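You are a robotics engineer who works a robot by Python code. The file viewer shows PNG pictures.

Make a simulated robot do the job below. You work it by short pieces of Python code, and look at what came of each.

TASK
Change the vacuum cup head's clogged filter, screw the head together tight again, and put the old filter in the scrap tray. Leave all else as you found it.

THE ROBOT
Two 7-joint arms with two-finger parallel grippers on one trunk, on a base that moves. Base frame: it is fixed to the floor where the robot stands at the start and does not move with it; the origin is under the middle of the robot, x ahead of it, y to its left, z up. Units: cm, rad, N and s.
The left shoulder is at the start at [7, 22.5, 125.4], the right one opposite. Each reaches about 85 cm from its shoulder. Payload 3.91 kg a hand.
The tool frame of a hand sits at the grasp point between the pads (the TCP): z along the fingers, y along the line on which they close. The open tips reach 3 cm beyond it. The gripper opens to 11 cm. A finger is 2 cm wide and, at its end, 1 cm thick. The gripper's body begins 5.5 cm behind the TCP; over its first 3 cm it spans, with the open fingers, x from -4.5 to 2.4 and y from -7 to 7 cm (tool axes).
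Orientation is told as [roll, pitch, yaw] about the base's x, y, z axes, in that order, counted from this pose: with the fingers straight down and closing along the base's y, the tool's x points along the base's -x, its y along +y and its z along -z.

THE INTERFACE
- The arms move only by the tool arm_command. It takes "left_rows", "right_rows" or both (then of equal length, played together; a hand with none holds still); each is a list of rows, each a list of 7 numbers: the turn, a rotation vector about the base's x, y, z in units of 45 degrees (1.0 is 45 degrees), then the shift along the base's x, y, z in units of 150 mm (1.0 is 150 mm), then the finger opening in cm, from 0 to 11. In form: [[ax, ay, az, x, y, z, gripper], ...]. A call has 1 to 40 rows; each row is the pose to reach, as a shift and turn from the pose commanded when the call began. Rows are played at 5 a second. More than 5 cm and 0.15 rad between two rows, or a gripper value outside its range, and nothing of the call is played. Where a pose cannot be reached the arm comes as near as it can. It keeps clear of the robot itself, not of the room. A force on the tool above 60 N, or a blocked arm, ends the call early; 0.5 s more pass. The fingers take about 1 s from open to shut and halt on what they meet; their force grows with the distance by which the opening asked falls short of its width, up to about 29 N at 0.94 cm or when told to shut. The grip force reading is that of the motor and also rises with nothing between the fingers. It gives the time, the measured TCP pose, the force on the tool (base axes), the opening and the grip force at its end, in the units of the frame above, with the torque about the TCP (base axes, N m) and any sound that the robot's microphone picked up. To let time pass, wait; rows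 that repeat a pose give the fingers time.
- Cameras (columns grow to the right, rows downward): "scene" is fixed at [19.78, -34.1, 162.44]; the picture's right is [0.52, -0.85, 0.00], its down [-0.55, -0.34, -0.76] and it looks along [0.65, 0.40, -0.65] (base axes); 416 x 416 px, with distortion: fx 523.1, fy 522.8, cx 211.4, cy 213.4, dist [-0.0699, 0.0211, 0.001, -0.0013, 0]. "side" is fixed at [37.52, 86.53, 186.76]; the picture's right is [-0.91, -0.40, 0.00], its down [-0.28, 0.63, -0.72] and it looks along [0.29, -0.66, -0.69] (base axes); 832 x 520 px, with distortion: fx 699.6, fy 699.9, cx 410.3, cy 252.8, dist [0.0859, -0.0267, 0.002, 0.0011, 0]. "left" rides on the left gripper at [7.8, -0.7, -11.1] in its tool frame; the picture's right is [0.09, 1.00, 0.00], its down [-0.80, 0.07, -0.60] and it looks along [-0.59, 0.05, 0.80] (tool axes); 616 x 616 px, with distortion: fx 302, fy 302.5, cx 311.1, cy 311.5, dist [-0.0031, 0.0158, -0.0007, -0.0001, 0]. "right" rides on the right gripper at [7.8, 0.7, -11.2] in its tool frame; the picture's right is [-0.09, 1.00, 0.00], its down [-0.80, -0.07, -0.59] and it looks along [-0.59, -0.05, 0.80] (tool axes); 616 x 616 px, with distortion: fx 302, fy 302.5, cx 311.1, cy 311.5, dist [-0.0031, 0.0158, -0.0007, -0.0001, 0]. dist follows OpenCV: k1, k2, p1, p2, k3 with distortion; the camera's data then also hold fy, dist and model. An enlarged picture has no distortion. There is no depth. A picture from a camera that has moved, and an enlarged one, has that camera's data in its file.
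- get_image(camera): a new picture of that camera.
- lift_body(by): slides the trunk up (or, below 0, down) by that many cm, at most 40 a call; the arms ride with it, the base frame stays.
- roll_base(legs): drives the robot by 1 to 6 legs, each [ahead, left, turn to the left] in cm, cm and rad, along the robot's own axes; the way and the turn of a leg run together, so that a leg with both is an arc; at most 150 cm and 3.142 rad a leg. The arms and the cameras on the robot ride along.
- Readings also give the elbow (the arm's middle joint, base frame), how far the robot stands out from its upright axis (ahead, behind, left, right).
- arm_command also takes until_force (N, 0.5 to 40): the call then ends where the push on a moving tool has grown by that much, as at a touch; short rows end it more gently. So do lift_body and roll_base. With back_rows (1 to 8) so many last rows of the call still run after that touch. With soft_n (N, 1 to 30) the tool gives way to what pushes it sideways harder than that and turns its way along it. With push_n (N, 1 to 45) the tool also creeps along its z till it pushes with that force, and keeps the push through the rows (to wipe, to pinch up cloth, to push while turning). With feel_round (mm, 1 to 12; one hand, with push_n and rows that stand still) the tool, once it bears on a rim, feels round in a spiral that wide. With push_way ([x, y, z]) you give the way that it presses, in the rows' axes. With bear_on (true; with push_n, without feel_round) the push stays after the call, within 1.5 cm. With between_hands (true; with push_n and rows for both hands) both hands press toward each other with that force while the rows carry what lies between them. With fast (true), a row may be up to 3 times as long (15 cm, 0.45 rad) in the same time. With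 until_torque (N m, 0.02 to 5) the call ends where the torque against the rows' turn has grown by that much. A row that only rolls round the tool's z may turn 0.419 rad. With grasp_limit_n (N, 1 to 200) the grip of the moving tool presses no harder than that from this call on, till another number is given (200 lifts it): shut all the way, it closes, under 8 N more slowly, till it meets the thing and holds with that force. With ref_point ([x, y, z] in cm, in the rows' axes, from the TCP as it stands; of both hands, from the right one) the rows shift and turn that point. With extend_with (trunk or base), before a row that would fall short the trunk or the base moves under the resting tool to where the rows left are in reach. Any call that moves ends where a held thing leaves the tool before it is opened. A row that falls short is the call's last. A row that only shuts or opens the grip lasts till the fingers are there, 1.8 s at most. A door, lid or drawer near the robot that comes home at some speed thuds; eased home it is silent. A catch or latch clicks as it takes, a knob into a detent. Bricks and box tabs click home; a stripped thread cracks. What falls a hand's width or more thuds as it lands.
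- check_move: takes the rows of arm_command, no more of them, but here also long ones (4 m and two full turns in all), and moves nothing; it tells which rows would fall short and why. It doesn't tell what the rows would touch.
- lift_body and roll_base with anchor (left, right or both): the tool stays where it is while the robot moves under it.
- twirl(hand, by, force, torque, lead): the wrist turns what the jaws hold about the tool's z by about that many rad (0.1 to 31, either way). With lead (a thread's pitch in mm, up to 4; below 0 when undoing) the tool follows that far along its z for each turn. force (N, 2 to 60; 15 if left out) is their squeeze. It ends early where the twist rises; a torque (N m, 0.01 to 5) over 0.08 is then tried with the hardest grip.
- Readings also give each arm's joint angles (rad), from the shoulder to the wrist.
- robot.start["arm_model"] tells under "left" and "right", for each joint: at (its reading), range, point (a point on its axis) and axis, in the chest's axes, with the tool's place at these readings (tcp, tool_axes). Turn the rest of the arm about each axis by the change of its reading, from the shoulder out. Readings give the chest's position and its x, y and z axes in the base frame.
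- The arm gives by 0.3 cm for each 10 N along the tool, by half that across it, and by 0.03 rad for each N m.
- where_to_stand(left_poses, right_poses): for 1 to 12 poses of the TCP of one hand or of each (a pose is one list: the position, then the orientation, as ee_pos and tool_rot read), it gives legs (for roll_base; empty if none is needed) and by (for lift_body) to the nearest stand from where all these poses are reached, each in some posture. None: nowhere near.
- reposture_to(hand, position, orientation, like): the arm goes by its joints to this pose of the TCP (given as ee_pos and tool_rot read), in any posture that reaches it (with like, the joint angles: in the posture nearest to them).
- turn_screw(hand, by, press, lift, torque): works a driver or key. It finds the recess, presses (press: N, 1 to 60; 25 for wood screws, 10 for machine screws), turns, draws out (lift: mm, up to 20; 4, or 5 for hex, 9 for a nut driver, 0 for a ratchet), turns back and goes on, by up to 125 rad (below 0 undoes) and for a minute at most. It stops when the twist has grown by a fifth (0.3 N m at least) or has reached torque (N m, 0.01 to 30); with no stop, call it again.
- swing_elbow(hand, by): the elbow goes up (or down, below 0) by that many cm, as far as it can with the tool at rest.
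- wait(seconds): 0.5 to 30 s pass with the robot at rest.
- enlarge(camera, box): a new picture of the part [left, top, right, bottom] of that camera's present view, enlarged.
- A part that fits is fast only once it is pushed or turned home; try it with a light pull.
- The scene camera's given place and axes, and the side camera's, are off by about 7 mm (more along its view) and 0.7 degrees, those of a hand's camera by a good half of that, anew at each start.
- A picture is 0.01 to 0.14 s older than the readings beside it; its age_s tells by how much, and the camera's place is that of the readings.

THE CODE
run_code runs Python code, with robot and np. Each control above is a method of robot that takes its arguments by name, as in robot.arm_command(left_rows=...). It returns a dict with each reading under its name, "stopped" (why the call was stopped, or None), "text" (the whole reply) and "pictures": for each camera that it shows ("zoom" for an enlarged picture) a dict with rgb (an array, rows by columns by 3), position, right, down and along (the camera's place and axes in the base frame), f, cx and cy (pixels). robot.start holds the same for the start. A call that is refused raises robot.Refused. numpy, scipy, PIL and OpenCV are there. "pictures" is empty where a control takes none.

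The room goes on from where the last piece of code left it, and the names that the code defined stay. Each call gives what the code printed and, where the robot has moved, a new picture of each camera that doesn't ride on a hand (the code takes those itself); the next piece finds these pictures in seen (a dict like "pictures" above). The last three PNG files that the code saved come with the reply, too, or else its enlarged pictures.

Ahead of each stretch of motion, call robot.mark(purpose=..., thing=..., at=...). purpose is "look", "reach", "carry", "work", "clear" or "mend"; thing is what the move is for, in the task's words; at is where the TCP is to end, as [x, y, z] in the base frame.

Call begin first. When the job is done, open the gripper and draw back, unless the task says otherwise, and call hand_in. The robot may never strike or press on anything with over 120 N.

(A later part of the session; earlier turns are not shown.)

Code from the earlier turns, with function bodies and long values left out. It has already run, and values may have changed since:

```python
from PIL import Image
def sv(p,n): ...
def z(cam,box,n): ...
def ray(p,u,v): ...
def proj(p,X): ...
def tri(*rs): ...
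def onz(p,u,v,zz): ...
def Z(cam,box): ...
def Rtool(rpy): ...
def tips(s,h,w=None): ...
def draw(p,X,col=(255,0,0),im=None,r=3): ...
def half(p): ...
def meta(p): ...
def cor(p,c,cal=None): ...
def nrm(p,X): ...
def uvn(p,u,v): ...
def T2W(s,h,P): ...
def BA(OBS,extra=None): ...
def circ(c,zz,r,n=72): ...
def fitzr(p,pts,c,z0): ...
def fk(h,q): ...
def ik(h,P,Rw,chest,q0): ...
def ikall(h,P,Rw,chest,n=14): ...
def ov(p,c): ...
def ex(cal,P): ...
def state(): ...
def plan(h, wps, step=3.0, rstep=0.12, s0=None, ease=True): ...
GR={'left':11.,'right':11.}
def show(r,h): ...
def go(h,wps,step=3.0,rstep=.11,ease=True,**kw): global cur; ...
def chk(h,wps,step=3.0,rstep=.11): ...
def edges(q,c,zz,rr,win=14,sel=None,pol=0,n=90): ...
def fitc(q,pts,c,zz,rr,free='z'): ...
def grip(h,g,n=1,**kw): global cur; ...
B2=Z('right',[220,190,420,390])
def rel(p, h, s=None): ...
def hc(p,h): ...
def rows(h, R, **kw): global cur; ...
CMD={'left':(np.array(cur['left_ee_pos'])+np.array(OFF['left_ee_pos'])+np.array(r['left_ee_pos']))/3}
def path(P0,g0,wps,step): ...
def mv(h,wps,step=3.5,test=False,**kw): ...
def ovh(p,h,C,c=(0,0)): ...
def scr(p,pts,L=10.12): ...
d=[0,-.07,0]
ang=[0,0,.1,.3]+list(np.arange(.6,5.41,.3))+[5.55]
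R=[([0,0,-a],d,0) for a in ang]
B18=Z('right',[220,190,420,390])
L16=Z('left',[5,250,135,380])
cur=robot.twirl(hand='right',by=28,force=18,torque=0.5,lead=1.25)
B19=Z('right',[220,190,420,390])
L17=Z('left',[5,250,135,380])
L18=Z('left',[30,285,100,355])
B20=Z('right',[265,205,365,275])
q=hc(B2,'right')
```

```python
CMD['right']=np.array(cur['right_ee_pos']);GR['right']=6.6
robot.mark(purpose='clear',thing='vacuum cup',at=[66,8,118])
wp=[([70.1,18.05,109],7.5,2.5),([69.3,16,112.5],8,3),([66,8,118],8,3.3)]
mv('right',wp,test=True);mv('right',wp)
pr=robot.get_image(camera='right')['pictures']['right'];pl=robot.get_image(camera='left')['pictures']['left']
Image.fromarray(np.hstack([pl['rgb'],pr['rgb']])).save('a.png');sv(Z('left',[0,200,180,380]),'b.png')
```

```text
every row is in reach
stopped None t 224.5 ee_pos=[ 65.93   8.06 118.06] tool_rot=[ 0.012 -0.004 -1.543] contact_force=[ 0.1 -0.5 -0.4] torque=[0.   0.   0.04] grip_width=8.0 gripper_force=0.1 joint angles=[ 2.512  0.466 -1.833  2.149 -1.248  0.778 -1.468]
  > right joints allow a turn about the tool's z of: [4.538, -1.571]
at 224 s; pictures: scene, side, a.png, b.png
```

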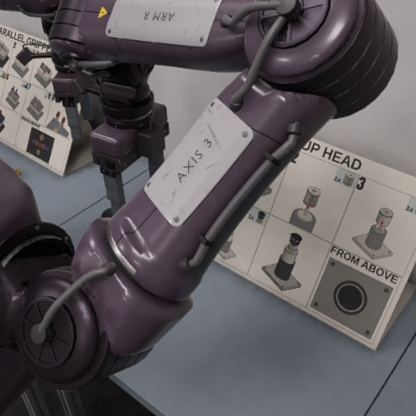

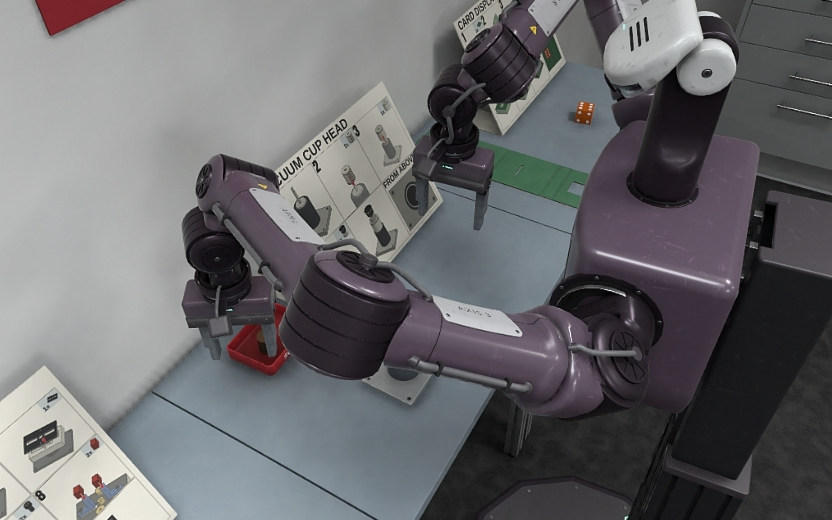

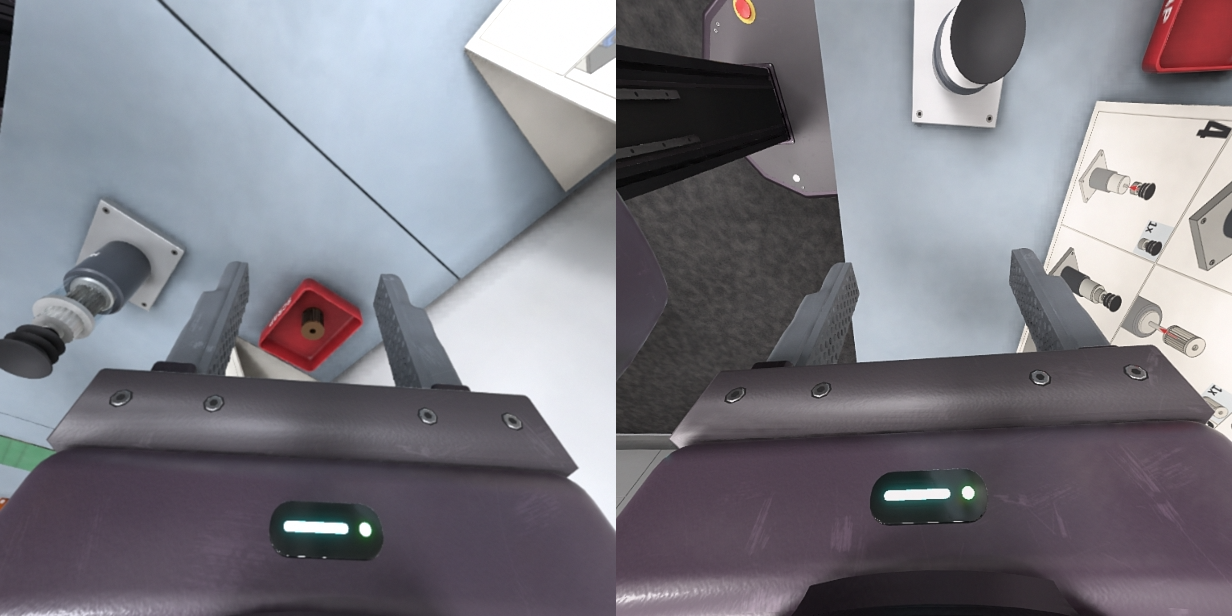

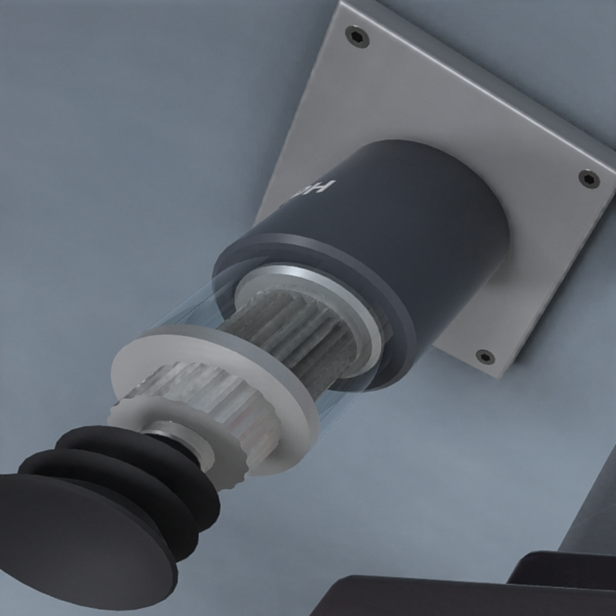

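Request:
hand_in()

```text
Handed in.
```

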